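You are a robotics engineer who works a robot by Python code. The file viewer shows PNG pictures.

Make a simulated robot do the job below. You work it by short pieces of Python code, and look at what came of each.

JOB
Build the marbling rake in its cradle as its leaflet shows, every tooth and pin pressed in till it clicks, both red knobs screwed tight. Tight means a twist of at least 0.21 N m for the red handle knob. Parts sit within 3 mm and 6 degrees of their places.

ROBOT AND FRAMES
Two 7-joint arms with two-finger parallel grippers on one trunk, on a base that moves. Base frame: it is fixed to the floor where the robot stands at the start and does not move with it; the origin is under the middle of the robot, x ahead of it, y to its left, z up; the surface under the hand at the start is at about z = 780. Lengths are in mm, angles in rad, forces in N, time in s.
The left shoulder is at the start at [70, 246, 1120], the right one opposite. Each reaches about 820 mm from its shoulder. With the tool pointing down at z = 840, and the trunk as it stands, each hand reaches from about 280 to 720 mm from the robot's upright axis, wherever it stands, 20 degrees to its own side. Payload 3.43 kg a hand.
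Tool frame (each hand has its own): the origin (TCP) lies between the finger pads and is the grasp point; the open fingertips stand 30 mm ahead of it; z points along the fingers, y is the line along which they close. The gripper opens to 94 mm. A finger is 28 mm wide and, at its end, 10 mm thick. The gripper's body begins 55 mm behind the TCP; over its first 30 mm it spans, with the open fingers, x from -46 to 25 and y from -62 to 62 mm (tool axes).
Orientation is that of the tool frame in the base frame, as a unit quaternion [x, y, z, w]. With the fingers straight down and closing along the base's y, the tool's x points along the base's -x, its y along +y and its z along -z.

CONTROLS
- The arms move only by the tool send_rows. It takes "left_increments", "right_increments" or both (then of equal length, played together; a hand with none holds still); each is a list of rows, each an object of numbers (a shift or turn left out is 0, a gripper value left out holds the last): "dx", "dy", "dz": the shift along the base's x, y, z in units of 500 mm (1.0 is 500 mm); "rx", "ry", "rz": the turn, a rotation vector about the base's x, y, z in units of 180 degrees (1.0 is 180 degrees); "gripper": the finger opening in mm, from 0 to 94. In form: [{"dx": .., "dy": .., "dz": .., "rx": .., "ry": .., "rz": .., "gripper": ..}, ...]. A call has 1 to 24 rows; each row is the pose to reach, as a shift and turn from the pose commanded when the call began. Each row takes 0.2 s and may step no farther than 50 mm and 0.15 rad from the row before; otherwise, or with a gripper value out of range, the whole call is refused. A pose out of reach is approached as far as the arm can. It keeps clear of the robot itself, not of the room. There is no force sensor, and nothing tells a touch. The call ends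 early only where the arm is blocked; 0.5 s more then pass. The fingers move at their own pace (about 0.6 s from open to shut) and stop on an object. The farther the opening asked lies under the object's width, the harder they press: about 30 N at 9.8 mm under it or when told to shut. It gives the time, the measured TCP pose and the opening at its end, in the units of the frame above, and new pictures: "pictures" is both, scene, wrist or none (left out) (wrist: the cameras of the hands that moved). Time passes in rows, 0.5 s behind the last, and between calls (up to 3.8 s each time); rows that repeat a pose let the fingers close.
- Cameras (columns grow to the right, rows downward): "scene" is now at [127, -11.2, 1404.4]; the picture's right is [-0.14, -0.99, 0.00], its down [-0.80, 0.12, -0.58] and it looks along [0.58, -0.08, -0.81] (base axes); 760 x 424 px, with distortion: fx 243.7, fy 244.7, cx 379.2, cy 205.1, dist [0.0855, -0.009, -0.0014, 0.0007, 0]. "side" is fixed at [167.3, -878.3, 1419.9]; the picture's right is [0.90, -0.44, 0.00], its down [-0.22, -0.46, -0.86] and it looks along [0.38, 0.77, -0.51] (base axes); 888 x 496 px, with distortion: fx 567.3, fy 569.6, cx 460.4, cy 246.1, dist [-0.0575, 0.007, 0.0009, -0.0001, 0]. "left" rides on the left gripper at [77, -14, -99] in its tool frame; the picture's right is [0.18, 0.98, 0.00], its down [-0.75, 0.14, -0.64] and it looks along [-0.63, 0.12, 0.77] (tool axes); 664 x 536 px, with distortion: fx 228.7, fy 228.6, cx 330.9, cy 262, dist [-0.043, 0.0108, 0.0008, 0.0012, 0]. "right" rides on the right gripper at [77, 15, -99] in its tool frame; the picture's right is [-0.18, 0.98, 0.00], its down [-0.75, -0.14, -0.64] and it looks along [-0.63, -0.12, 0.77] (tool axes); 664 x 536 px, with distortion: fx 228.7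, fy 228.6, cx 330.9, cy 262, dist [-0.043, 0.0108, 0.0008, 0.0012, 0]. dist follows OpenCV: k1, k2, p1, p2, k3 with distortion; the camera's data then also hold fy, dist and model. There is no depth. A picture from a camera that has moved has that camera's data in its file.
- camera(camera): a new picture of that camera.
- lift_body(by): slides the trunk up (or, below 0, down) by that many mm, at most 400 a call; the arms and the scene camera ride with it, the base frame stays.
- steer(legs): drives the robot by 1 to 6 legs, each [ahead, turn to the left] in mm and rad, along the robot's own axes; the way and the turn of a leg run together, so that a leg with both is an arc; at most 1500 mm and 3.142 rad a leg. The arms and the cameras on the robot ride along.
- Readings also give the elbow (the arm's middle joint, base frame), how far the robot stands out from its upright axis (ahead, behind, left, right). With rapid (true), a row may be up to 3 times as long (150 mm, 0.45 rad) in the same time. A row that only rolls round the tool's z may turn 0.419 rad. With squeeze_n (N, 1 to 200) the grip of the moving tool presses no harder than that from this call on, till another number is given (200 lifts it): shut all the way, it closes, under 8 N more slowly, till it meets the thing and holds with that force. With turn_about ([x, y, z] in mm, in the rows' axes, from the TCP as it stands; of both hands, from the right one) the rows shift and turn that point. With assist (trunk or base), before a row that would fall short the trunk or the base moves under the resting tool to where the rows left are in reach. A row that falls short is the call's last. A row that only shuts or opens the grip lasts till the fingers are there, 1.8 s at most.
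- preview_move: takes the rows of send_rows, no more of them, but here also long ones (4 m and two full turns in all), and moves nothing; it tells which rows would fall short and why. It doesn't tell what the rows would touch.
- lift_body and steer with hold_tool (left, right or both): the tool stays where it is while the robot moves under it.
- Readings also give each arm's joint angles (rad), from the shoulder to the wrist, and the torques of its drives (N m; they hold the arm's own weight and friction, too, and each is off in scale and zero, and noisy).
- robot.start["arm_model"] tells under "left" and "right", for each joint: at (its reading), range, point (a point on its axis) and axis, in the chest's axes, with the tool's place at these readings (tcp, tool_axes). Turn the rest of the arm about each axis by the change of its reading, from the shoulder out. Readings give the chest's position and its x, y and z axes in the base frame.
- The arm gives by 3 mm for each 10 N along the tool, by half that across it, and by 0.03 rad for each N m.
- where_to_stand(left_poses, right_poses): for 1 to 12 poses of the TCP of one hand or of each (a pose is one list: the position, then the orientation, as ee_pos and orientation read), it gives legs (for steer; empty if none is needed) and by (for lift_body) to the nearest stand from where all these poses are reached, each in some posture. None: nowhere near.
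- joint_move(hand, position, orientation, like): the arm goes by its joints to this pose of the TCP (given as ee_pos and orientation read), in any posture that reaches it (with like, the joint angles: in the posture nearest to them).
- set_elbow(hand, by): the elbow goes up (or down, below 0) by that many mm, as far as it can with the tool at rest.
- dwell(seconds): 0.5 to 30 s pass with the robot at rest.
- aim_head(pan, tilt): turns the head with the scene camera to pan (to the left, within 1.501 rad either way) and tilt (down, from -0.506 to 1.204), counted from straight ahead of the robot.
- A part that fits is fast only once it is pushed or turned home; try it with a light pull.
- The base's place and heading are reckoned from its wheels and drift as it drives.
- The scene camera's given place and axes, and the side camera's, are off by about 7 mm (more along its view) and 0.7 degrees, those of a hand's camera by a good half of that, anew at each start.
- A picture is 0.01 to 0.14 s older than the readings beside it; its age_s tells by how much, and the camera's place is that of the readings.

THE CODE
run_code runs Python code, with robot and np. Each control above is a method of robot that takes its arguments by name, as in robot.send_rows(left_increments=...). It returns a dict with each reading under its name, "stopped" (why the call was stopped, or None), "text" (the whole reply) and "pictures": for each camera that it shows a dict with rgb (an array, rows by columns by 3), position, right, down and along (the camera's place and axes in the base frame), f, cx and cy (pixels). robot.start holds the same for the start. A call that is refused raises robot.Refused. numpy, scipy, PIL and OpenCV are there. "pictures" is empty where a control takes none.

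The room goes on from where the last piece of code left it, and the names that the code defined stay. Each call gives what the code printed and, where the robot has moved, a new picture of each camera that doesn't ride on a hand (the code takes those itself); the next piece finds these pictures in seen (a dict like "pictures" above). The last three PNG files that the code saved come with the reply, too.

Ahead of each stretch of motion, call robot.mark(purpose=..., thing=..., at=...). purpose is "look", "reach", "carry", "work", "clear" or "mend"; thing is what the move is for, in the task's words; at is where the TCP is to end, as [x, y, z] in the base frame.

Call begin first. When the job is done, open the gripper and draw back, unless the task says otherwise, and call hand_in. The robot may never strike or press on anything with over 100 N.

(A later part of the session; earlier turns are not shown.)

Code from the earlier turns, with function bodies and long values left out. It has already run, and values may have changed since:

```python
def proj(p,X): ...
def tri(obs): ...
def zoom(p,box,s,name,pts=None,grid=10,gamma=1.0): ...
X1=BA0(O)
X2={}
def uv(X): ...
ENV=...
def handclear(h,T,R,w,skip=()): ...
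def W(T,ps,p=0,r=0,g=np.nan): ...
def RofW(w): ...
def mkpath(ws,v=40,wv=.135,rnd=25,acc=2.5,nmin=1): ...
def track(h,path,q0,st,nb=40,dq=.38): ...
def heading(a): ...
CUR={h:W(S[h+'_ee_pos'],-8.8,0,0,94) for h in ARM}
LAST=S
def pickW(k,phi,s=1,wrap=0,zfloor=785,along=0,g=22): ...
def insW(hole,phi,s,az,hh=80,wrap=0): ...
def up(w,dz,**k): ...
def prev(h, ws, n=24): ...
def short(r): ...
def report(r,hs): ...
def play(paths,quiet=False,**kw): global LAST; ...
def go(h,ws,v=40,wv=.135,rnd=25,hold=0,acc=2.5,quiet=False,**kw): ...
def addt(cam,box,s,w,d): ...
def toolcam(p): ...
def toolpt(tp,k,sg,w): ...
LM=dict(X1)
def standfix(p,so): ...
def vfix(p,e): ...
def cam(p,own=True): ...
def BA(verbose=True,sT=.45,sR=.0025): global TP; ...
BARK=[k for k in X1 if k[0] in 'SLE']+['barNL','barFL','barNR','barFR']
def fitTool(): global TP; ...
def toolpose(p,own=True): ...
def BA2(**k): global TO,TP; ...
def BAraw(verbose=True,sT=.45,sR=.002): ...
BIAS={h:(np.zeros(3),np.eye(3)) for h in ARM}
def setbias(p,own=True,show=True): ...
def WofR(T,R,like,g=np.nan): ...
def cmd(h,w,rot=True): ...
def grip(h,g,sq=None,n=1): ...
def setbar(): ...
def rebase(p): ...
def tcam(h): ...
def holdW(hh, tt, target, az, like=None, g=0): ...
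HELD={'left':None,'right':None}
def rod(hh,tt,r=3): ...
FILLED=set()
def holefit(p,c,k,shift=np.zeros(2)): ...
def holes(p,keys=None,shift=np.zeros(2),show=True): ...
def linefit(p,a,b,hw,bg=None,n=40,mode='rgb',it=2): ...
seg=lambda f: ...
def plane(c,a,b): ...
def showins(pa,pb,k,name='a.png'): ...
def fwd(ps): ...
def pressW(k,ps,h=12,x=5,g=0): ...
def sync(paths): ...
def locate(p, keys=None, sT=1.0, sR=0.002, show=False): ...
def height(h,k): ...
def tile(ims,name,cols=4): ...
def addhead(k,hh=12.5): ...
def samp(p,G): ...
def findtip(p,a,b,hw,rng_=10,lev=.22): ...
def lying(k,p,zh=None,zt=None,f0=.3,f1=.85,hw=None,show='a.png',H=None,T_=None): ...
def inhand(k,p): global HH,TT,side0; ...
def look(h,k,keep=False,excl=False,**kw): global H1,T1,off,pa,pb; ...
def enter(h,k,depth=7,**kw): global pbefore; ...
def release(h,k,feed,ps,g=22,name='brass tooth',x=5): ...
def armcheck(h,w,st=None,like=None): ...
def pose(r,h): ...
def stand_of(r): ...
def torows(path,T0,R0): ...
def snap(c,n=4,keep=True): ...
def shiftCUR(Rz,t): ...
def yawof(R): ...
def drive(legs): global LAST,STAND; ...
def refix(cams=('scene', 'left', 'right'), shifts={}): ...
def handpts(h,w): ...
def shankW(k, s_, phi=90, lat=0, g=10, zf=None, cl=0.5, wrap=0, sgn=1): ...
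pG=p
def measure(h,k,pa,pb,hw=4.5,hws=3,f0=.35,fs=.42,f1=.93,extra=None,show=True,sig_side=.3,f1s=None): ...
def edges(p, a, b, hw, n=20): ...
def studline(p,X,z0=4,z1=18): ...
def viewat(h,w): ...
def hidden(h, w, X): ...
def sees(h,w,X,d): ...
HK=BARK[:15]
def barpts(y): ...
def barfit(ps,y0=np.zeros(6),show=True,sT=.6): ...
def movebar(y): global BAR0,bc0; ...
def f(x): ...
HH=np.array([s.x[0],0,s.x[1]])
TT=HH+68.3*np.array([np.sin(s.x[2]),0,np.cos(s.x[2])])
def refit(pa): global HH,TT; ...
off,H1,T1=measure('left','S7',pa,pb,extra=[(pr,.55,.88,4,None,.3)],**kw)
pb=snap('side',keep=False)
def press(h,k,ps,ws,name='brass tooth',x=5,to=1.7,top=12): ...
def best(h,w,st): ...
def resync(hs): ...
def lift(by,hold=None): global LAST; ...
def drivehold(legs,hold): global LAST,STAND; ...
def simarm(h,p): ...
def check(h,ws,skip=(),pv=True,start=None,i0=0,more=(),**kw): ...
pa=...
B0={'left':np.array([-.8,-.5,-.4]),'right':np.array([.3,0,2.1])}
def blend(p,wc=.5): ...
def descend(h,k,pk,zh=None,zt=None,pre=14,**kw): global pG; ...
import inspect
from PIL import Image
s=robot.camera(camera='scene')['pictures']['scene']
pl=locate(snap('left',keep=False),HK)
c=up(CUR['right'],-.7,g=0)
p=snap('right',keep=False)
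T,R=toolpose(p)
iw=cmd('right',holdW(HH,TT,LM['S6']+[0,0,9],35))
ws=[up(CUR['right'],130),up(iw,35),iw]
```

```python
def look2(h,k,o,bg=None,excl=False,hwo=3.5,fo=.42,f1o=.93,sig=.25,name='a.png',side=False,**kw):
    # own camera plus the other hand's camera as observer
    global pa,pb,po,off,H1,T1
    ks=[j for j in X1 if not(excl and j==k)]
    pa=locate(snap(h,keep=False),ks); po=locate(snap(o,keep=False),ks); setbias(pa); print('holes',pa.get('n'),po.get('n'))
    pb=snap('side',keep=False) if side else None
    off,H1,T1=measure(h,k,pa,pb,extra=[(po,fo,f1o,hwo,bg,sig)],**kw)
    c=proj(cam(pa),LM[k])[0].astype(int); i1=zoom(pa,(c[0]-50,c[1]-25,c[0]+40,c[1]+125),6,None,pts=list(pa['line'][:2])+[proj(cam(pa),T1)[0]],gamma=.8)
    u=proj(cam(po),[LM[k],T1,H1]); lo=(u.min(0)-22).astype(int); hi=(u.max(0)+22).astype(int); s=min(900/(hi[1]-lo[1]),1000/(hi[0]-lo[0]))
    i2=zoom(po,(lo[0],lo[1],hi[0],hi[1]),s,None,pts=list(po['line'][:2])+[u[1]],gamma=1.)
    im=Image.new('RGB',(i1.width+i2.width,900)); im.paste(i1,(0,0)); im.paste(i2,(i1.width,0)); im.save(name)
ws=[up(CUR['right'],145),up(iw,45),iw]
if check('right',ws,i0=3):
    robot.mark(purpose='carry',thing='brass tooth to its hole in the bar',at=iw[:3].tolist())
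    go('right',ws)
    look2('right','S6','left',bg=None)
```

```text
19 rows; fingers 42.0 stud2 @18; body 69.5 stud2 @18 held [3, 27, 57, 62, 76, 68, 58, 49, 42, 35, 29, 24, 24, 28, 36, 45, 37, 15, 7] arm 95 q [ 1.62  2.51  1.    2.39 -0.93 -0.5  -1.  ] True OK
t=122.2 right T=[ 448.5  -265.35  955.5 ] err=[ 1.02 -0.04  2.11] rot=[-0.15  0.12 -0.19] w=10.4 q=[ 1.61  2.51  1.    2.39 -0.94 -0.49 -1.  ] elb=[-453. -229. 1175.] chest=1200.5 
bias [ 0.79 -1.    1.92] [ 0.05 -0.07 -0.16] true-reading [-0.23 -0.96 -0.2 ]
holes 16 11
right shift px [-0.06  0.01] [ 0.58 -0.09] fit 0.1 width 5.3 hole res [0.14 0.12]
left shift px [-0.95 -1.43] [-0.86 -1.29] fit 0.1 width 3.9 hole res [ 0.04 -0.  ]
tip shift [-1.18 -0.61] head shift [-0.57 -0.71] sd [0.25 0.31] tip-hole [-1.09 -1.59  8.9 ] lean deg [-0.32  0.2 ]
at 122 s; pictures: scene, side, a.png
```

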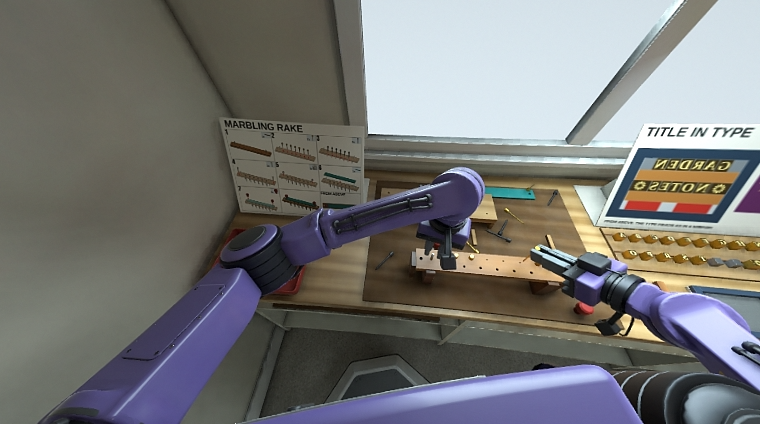

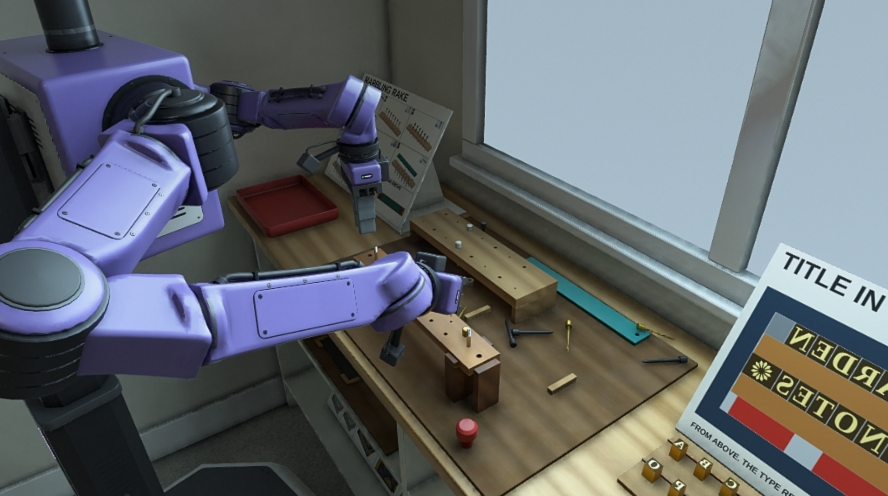

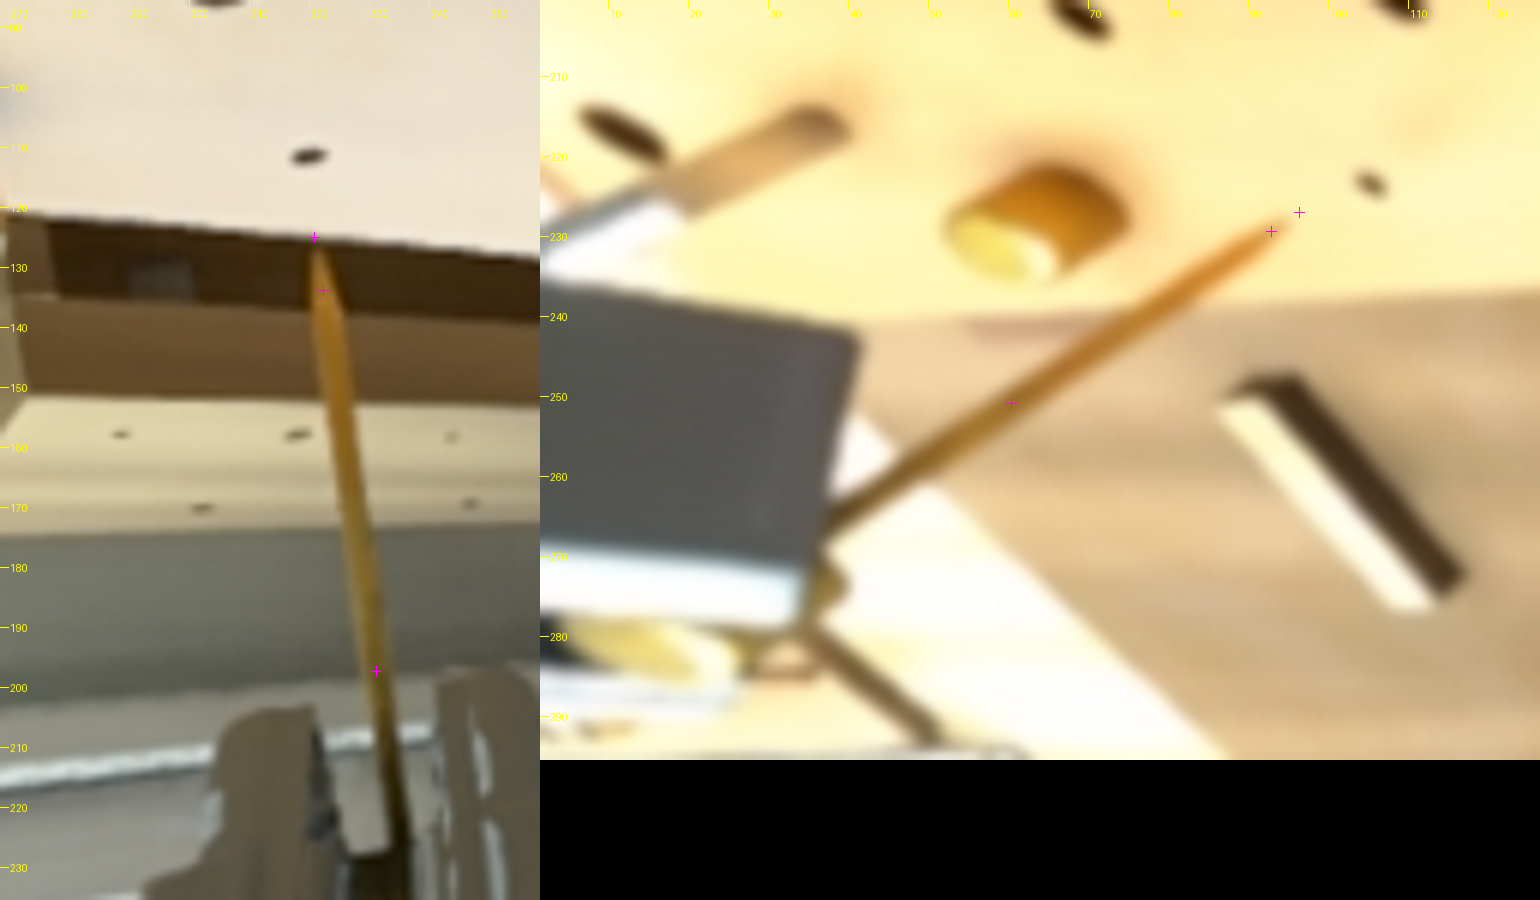

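```python
def enter2(h,k,o,depth=7,**kw):
    refit(pa); c=CUR[h].copy(); c[:2]-=off[:2]; c1=c.copy(); c1[2]-=max(0,off[2]-4)*.5; c[2]-=off[2]+depth
    p=np.vstack([[c1],mkpath([c1,c],v=4,acc=1)]); play({h:p})
    look2(h,k,o,excl=True,f1=.8,f1o=.8,**kw)
    ok=abs(off[2]+depth)<1.5 and np.linalg.norm(off[:2])<1.2 and np.linalg.norm((T1-H1)[:2])<2.5
    print('entered' if ok else 'CHECK'); return ok
ok=enter2('right','S6','left')
```

```text
t=123.7 right T=[ 450.18 -263.74  941.7 ] err=[ 1.62 -0.01  4.22] rot=[-0.05 -0.01 -0.03] w=10.4 q=[ 1.6   2.47  0.96  2.37 -0.9  -0.44 -1.08] elb=[-445. -236. 1176.] chest=1199.2 
bias [ 0.68 -1.08  3.1 ] [-0.02 -0.08 -0.1 ] true-reading [-0.94 -1.07 -1.11]
holes 14 10
right shift px [ 0.01 -0.  ] [ 0.2  -0.03] fit 0.07 width 5.3 hole res [0. 0.]
left shift px [-0.19 -0.27] [0.07 0.1 ] fit 0.05 width 3.8 hole res [0. 0.]
tip shift [-0.01  0.17] head shift [-0.16 -0.14] sd [0.31 0.38] tip-hole [-0.12  0.02 -5.83] lean deg [-0.19  0.4 ]
entered
at 124 s; pictures: scene, side, a.png
```

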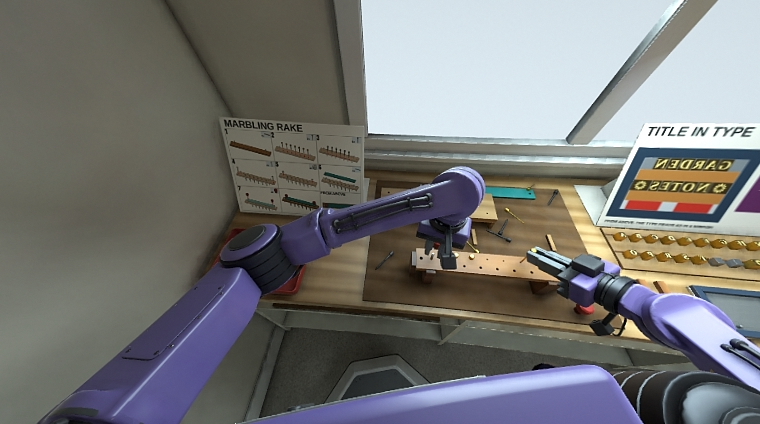

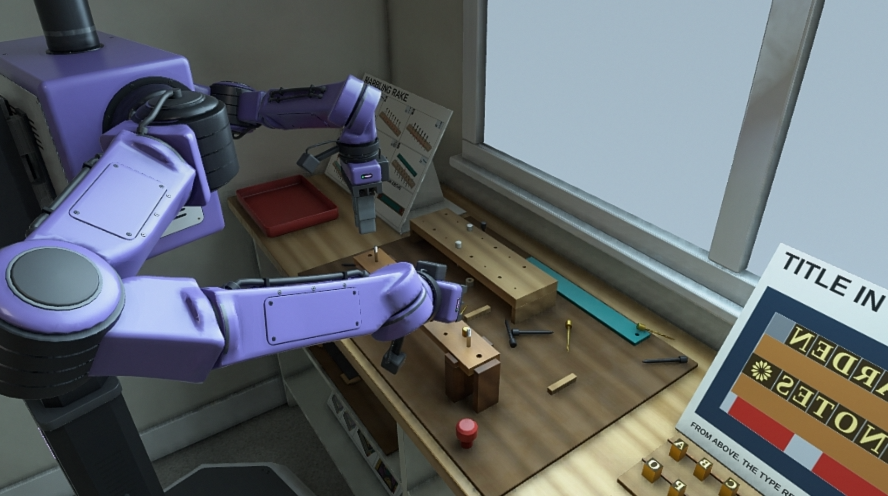

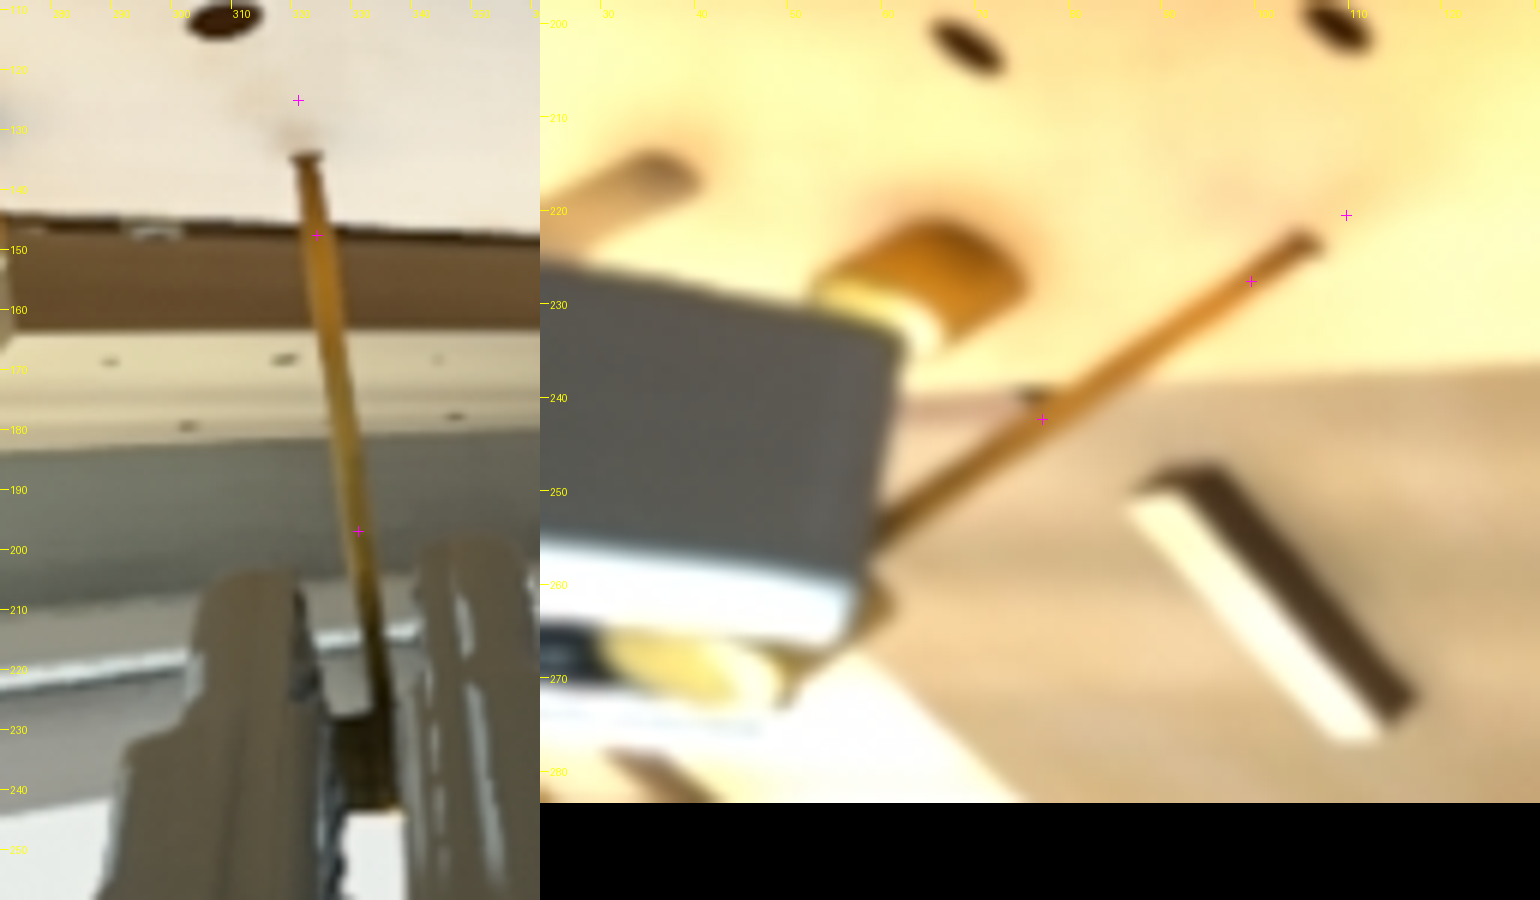

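```python
ws,top=release('right','S6',22,30,g=24); print(top)
p1=snap('right',keep=False); p2=snap('left',keep=False)
tile([zoom(p1,(260,130,420,280),5,None),zoom(p2,(20,190,140,300),6.5,None)],'a.png')
```

```text
clear ((np.float64(11.1), 'hS7'), (np.float64(42.0), 'stud2'))
t=125.5 right T=[ 448.7  -265.35  918.7 ] err=[ 0.14 -1.63  3.22] rot=[ 0.06 -0.13 -0.11] w=23.6 q=[ 1.65  2.45  0.87  2.32 -0.89 -0.41 -1.17] elb=[-442. -235. 1164.] chest=1200.4 
12 rows; fingers 6.0 tmp @11; body 74.5 stud2 @2 arm 134 q [ 0.25  1.96  2.54  2.26 -1.11 -1.28  0.57] True OK
47.16823940653967
at 126 s; pictures: scene, side, a.png
```

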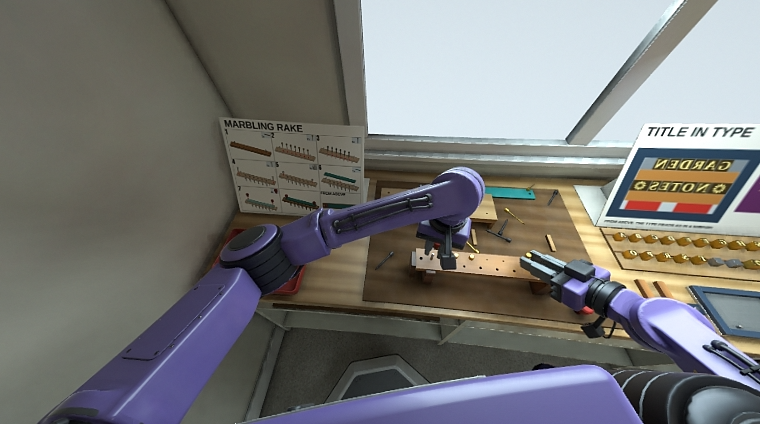

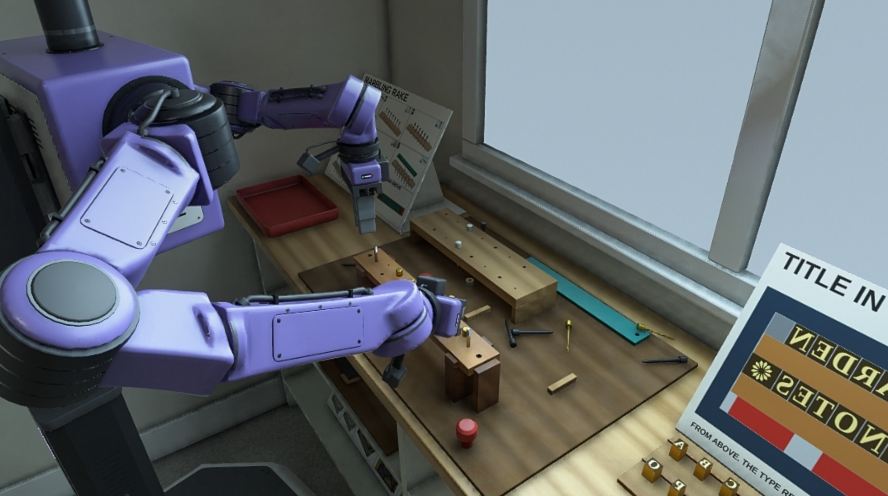

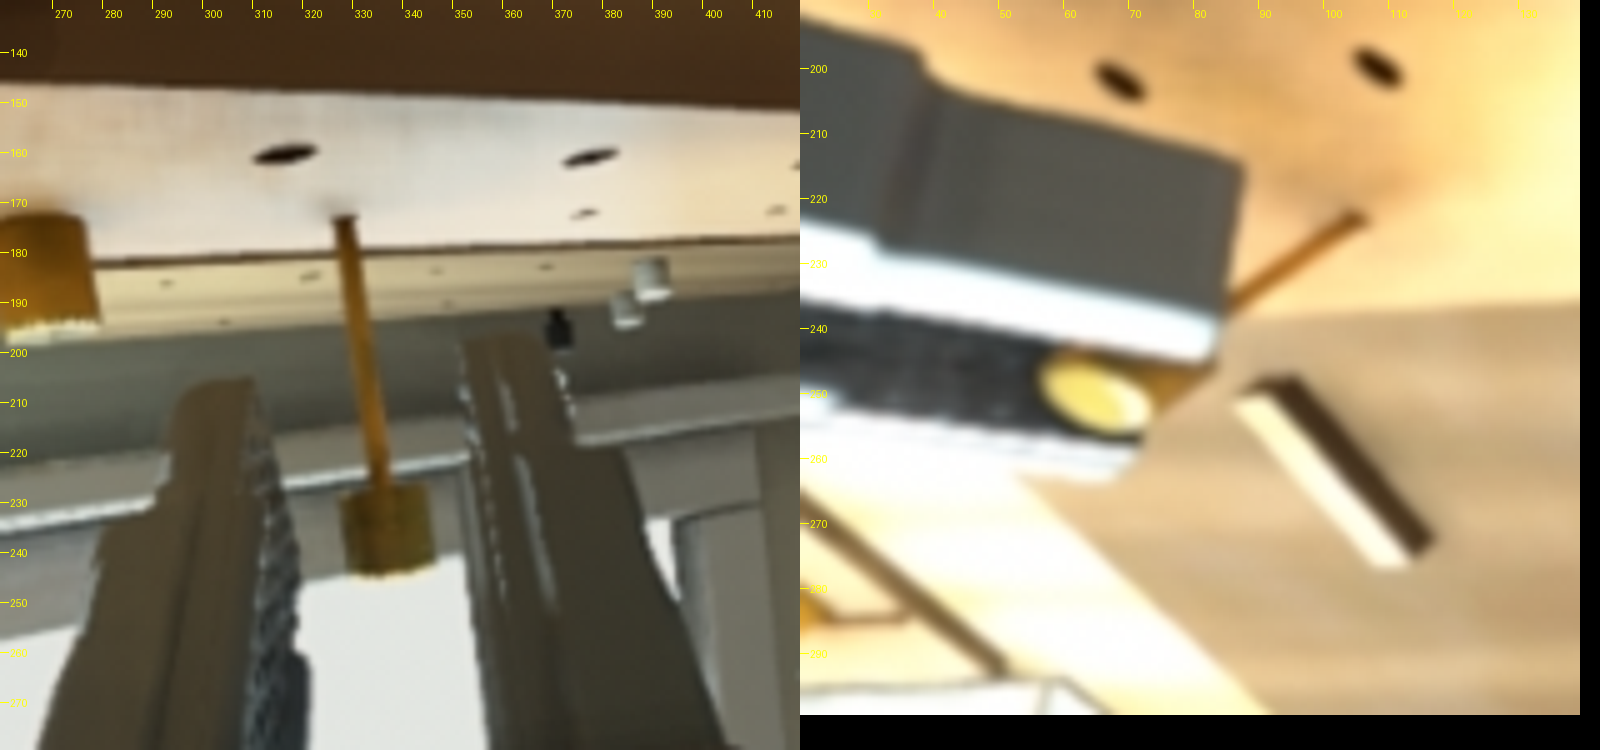

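```python
p=press('right','S6',30,ws,top=top-1)
p2=snap('left',keep=False)
tile([zoom(p,(260,130,420,280),5,None),zoom(p2,(20,190,140,300),6.5,None)],'a.png')
```

```text
bias [ 1.17 -0.48  2.13] [-0.02  0.18  0.06] true-reading [ 1.44 -1.59 -1.09]
cmd tip 33.74  seen tip 37.93  reading 38.1 n=11 tq [3.56, 10.86, 5.04, -0.08, -0.09, -0.06, 0.13]
at 130 s; pictures: scene, side, a.png
```

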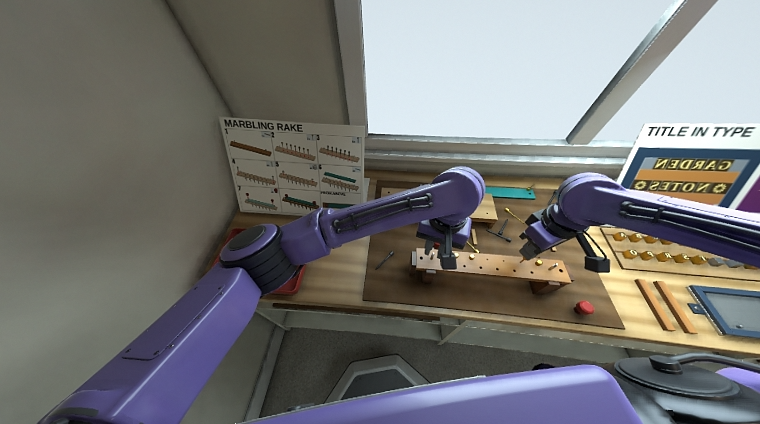

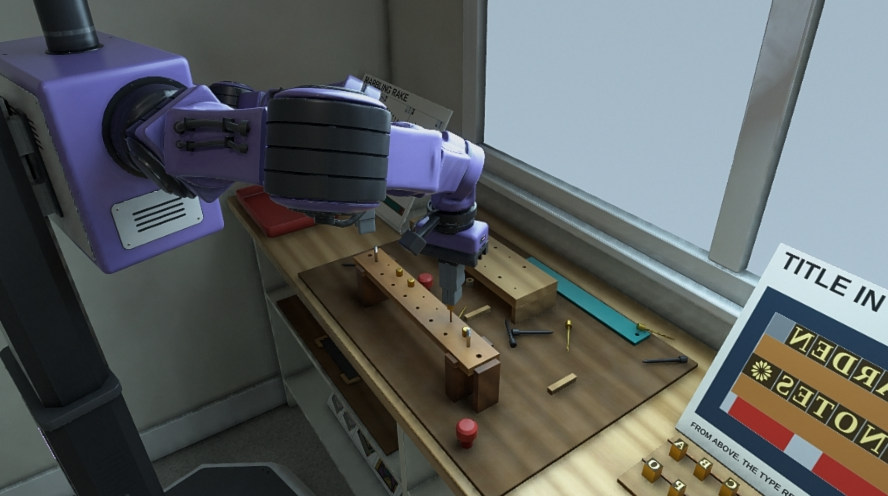

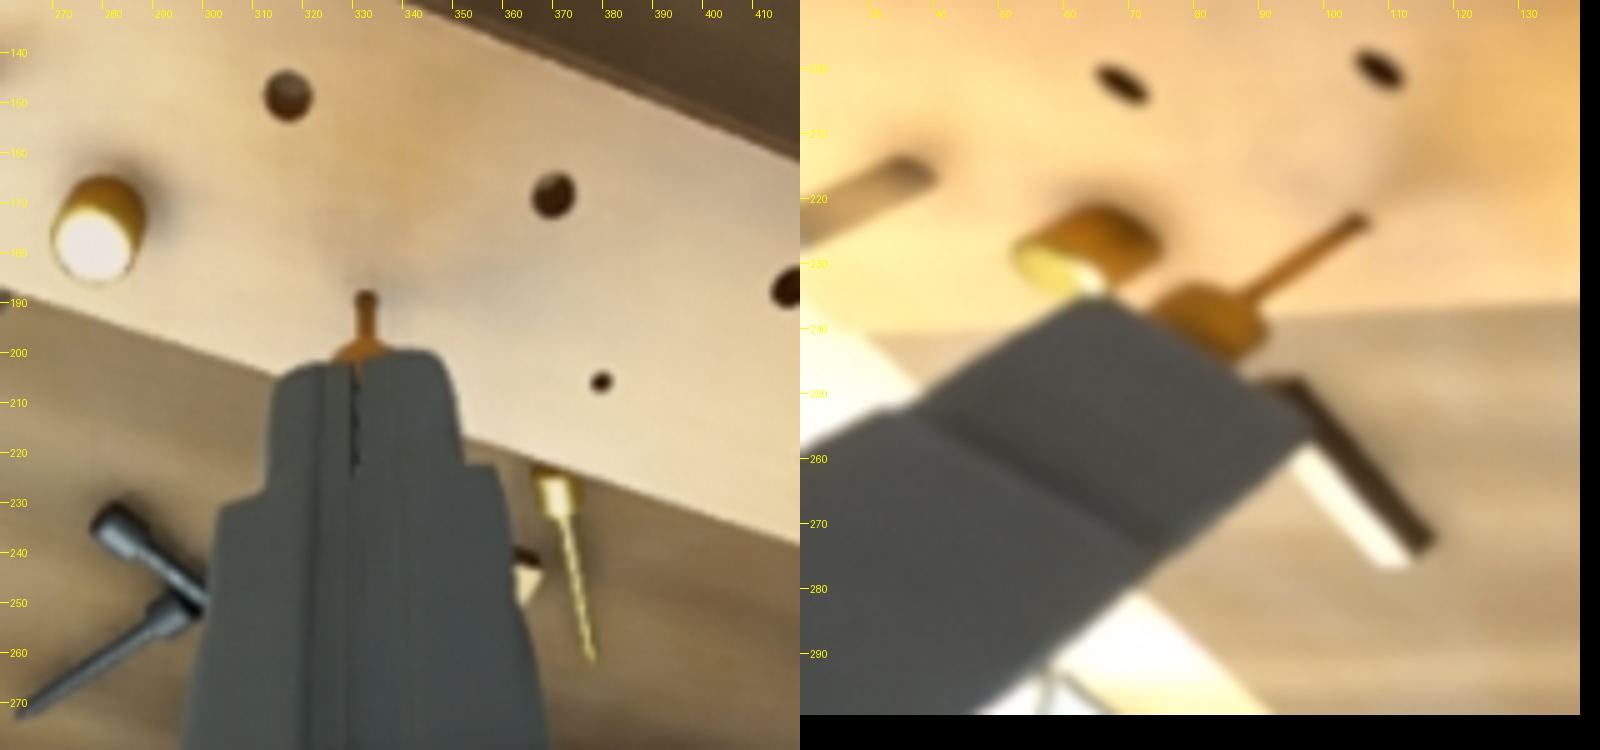

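```python
def pressdown(h,k,ps,x=5,to=1.7,top=12,v=9):
    b=BIAS[h][0]; a=pressW(k,ps,top+4,x); a[:3]-=b; e=pressW(k,ps,top-12+to,x); e[:3]-=b
    p=np.vstack([mkpath([CUR[h],a],v=v,acc=1.5),mkpath([a,e],v=4.5,acc=.5)]); play({h:np.vstack([p,p[-1:]])},quiet=True)
    p=height(h,k); addhead(k); return p
robot.mark(purpose='work',thing='brass tooth: press in till it clicks',at=pressW('S6',30,12)[:3].tolist())
p=pressdown('right','S6',30)
p2=snap('left',keep=False)
tile([zoom(p,(260,130,420,280),5,None),zoom(p2,(20,190,140,300),6.5,None)],'a.png')
```

```text
cmd tip -0.43  seen tip 12.04  reading 13.1 n=11 tq [-0.2, 6.19, 0.13, 0.36, 0.33, 0.21, 0.13]
at 132 s; pictures: scene, side, a.png
```

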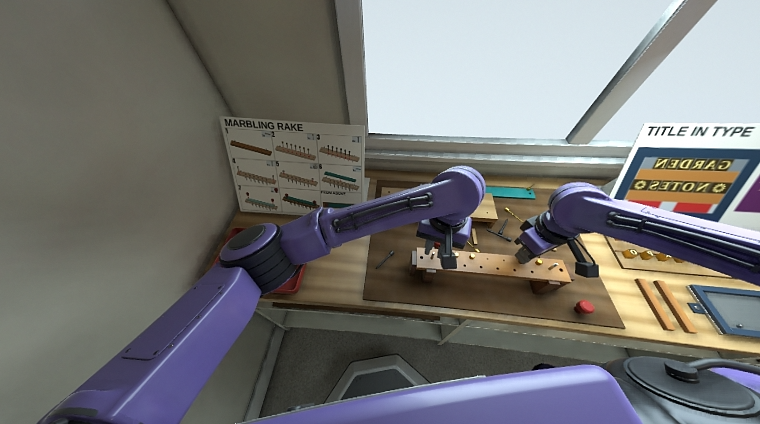

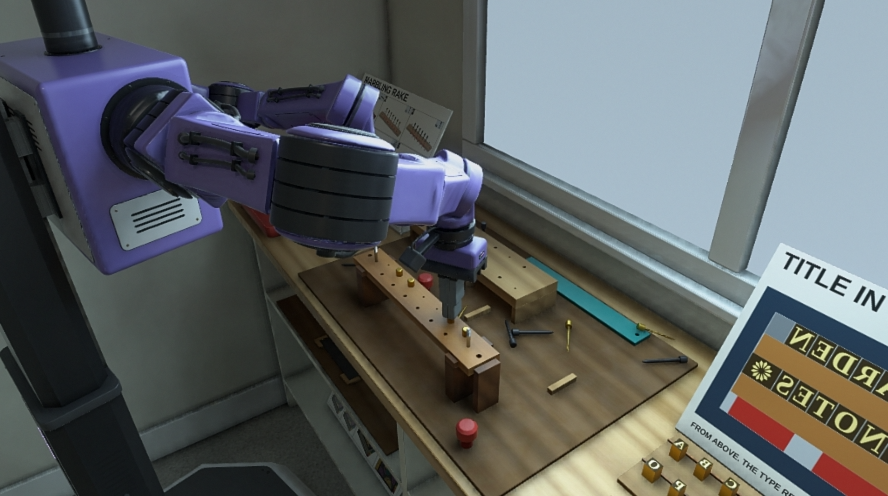

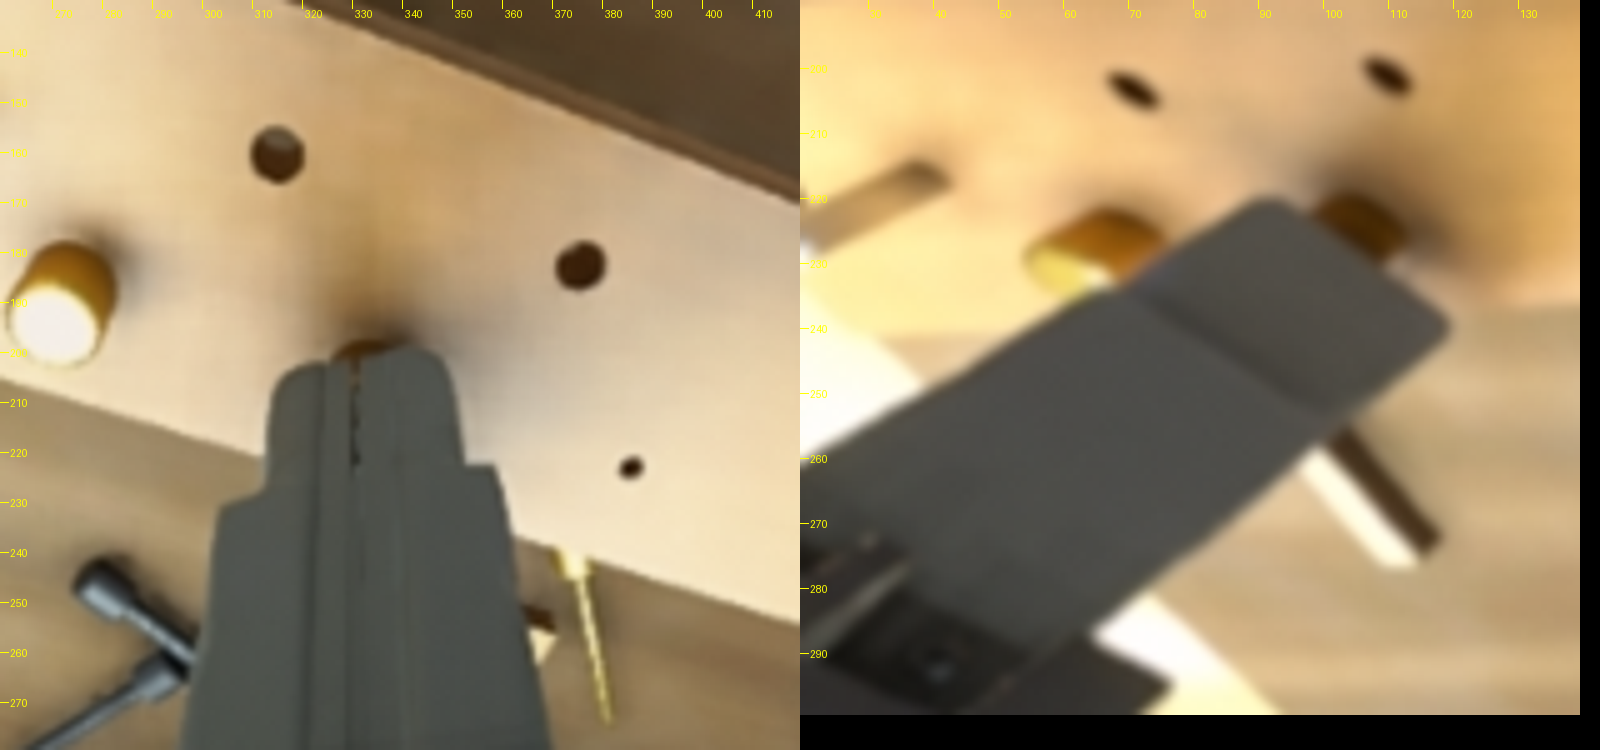

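```python
for phi in (40,45,50,55):
    pk=pickW('G7',phi,zfloor=796,g=24); print(phi,pk,handclear('right',pk[:3],RofW(pk),24),armcheck('right',pk))
    c=CUR['right']
    ws=[up(c,40),up((c+pk)/2,0,p=0),up(pk,60),pk]; ws[1][2]=975
    check('right',ws,i0=3)
s=snap('side',keep=False); u=proj(cam(s),[X2['G7h'],X2['G7t']]); print(u)
zoom(s,(610,305,700,360),14,'a.png',pts=u)
```

```text
40 [ 786.2  -318.12  826.51  138.38  -50.      0.     24.  ] ((np.float64(38.8), 'sill'), (np.float64(27.6), 'sill')) arm env 42..59 q4 1.07
22 rows; fingers 6.9 sill @18; body 27.6 sill @20 arm 58 q [ 0.75  0.93  2.11  1.07 -2.55 -1.1  -1.34] True OK
45 [ 788.44 -319.56  827.61  138.38  -45.      0.     24.  ] ((np.float64(34.6), 'sill'), (np.float64(21.9), 'sill')) arm env 30..74 q4 1.03
22 rows; fingers 6.2 sill @18; body 21.9 sill @20 arm 74 q [ 0.77  0.92  2.16  1.03 -2.43 -1.1  -1.47] True OK
50 [ 790.2  -320.69  828.48  138.38  -40.      0.     24.  ] ((np.float64(30.8), 'sill'), (np.float64(16.6), 'sill')) arm env 43..89 q4 0.97
21 rows; fingers 6.7 sill @17; body 16.6 sill @19 arm 78 q [ 0.79  0.9   2.2   0.97 -2.31 -1.12 -1.6 ] True OK
55 [ 792.01 -321.86  829.1   138.38  -35.      0.     24.  ] ((np.float64(26.6), 'sill'), (np.float64(11.2), 'sill')) arm env 45..85 q4 0.89
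21 rows; fingers 7.0 sill @17; body 11.2 sill @20 arm 83 q [ 0.82  0.87  2.24  0.89 -2.2  -1.16 -1.72] True OK
[[640.69 326.18]
 [674.13 339.24]]
at 132 s; pictures: scene, side, a.png
```

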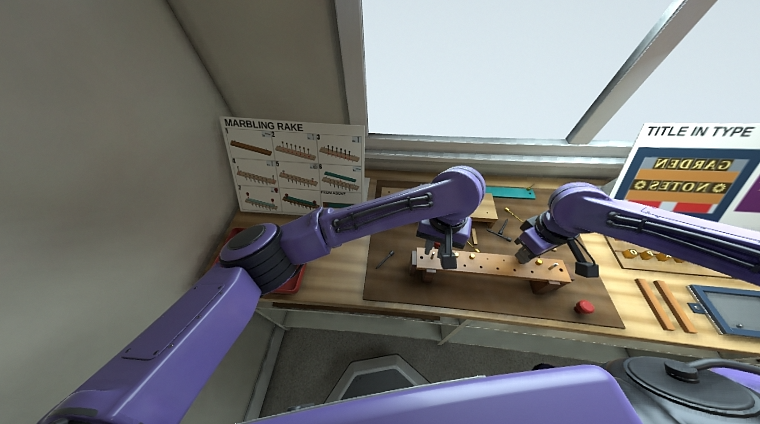

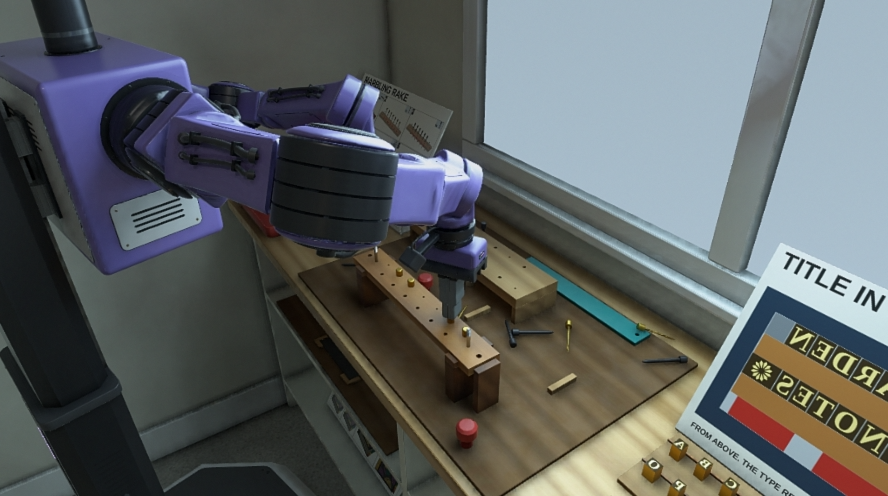

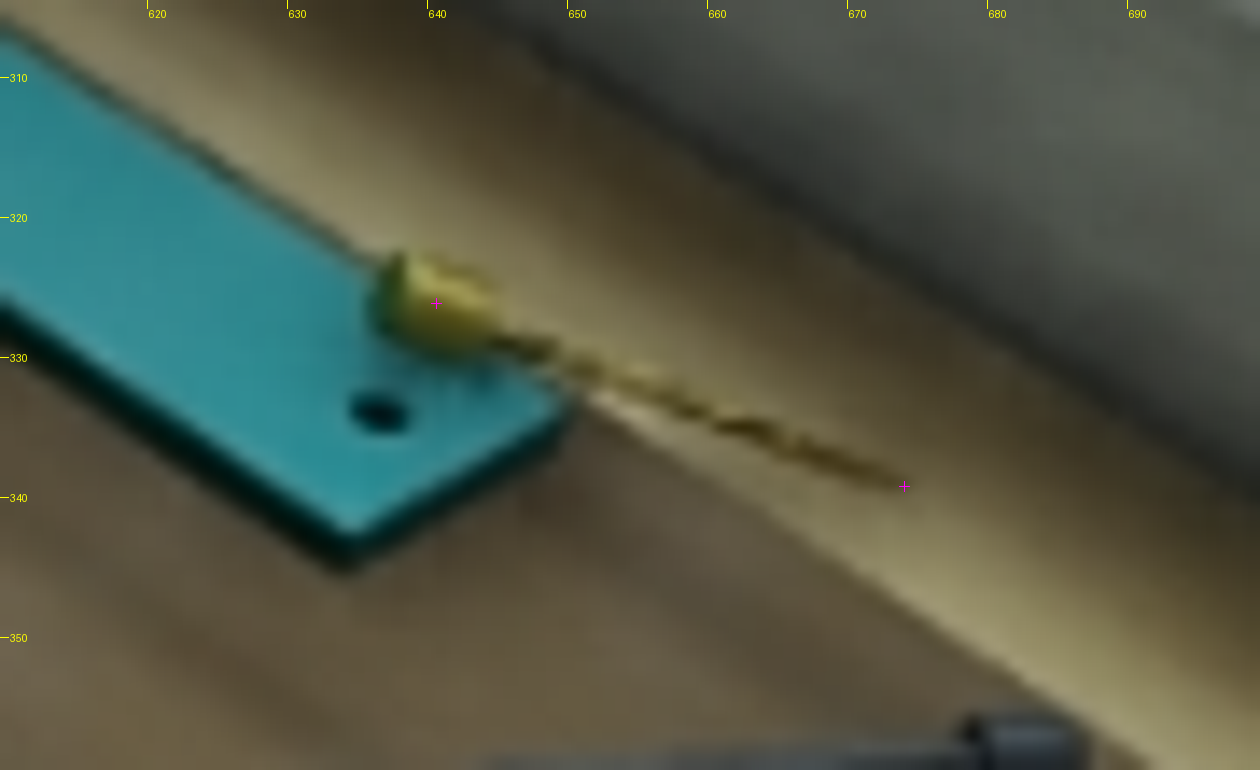

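```python
def back(w,d,dz=0,**k):
    w=up(w,dz,**k); w[:3]-=d*RofW(w)[:,2]; return w
pk=pickW('G7',47,zfloor=796,g=24); c=CUR['right']; pre=cmd('right',back(pk,30,12))
mid=(c+pre)/2; mid[2]=965; mid[4]=-10; mid[6]=24
ws=[up(c,45),mid,back(pre,55,10),pre]
if check('right',ws,i0=3,more=[pk]):
    robot.mark(purpose='reach',thing='brass tooth',at=pk[:3].tolist())
    go('right',ws)
    p7=blend(snap('right',keep=False)); u=proj(cam(p7),[X2['G7h'],X2['G7t'],LM['T2']]); print(u)
    zoom(p7,(250,70,400,250),6,'a.png',pts=u,gamma=.8)
```

```text
21 rows; fingers 28.2 sill @20; body 42.5 sill @20 arm 92 q [ 0.72  1.01  2.24  1.22 -2.34 -1.26 -1.44] True OK
t=136.9 right T=[ 772.47 -309.87  861.3 ] err=[ 1.7  -1.43  1.5 ] rot=[-0.06 -0.12 -0.28] w=24.2 q=[ 0.86  1.06  2.01  1.24 -2.27 -1.23 -1.37] elb=[-103. -200. 1103.] chest=1199.0 
[[337.12 218.32]
 [330.36 159.27]
 [352.74 226.58]]
at 137 s; pictures: scene, side, a.png
```

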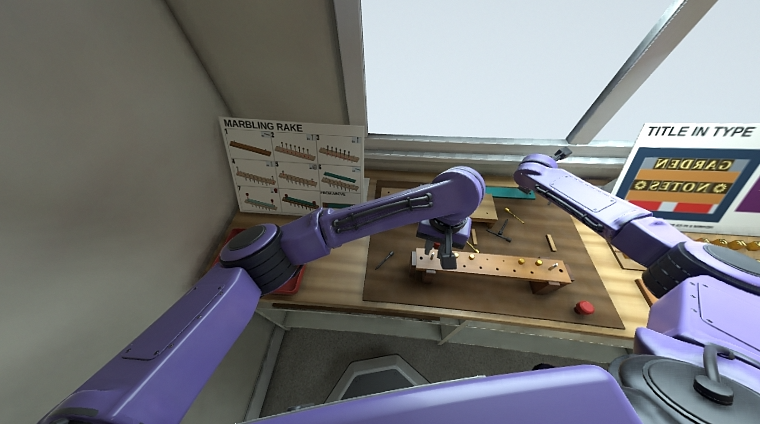

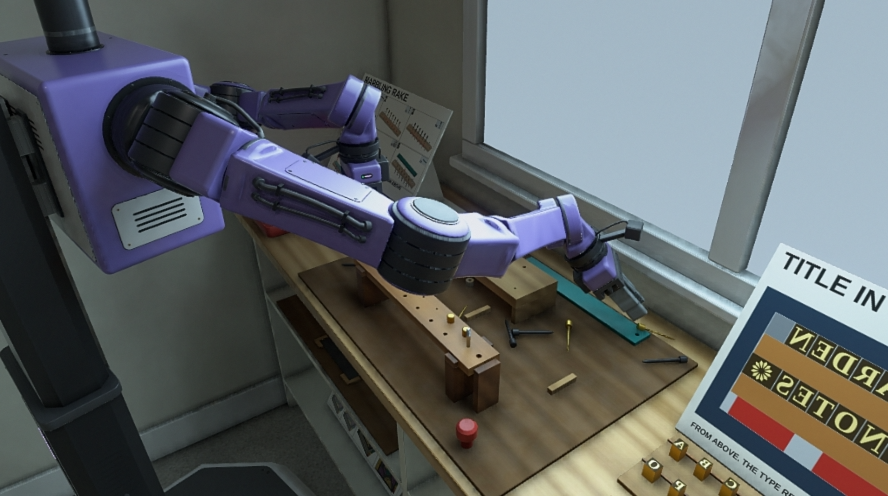

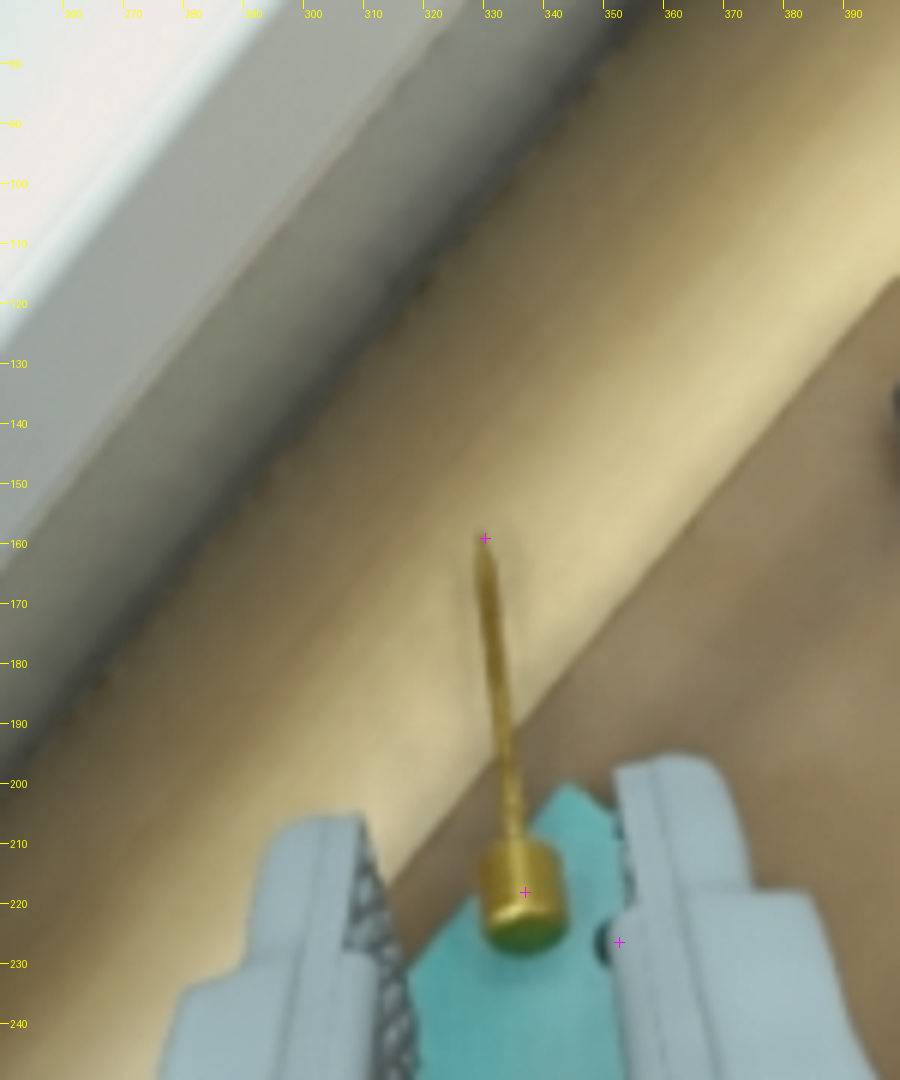

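```python
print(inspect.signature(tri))
s=snap('side',keep=False)
for nm,a,b in [('head',(336.7,218.3),(640.6,326.4)),('tip',(330.0,158.0),(674.2,339.4)),('T2',(352.7,226.6),(636.7,333.9))]:
    r=tri([(cam(p7),a),(cam(s),b)]) if len(inspect.signature(tri).parameters)==1 else tri([cam(p7),cam(s)],[a,b]); print(nm,r, uv(r[0] if isinstance(r,tuple) else r))
print(X2['G7h'],X2['G7t'],np.linalg.norm(X2['G7h']-X2['G7t']))
```

```text
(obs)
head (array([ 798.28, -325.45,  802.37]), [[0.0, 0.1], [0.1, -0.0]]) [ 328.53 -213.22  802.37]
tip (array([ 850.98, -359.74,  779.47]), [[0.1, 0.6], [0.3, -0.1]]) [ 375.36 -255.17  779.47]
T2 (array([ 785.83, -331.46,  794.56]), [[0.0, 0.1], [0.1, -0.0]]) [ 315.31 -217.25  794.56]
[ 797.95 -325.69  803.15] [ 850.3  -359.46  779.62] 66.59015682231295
at 137 s; pictures: none, as the robot has not moved
```

```python
X2['G7h']=np.array([798.28,-325.45,802.4]); X2['G7t']=np.array([850.98,-359.74,780.]); setbias(p7)
pk=pickW('G7',47,zfloor=795.3,g=24,along=.5); c=cmd('right',pk)
if check('right',[back(c,8,6),c]):
    go('right',[back(c,8,6),c],v=15,acc=1.5)
    pG=blend(snap('right',keep=False)); s=snap('side',keep=False); T,R=toolpose(pG); print('in hand',R.T@(X2['G7h']-T),R.T@(X2['G7t']-T),LAST['right_joint torques'])
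    tile([zoom(pG,(280,130,400,270),6,None,pts=proj(cam(pG),[X2['G7h'],X2['G7t']]),gamma=.8),zoom(s,(610,290,690,360),12,None,pts=proj(cam(s),[X2['G7h'],X2['G7t'],T+R@[-14,12,30],T+R@[-14,23,30],T+R@[14,23,30]]))],'a.png')
```

```text
bias [ 1.   -0.72  1.8 ] [-0.06 -0.12 -0.28] true-reading [-0.7   0.72  0.3 ]
4 rows; fingers 28.9 sill @0; body 20.6 sill @3 arm 78 q [ 0.87  0.95  1.99  1.02 -2.32 -1.08 -1.46] True OK
t=138.4 right T=[ 789.77 -319.9   826.9 ] err=[ 1.7  -1.15  1.41] rot=[-0.1   0.15 -0.28] w=24.2 q=[ 0.89  0.96  1.96  1.02 -2.3  -1.09 -1.45] elb=[ -88. -173. 1090.] chest=1199.0 
in hand [-8.76  0.04 25.75] [22.16 -0.03 84.9 ] [13.2, 9.12, 5.9, 0.78, -0.75, -0.05, 0.05]
at 138 s; pictures: scene, side, a.png
```

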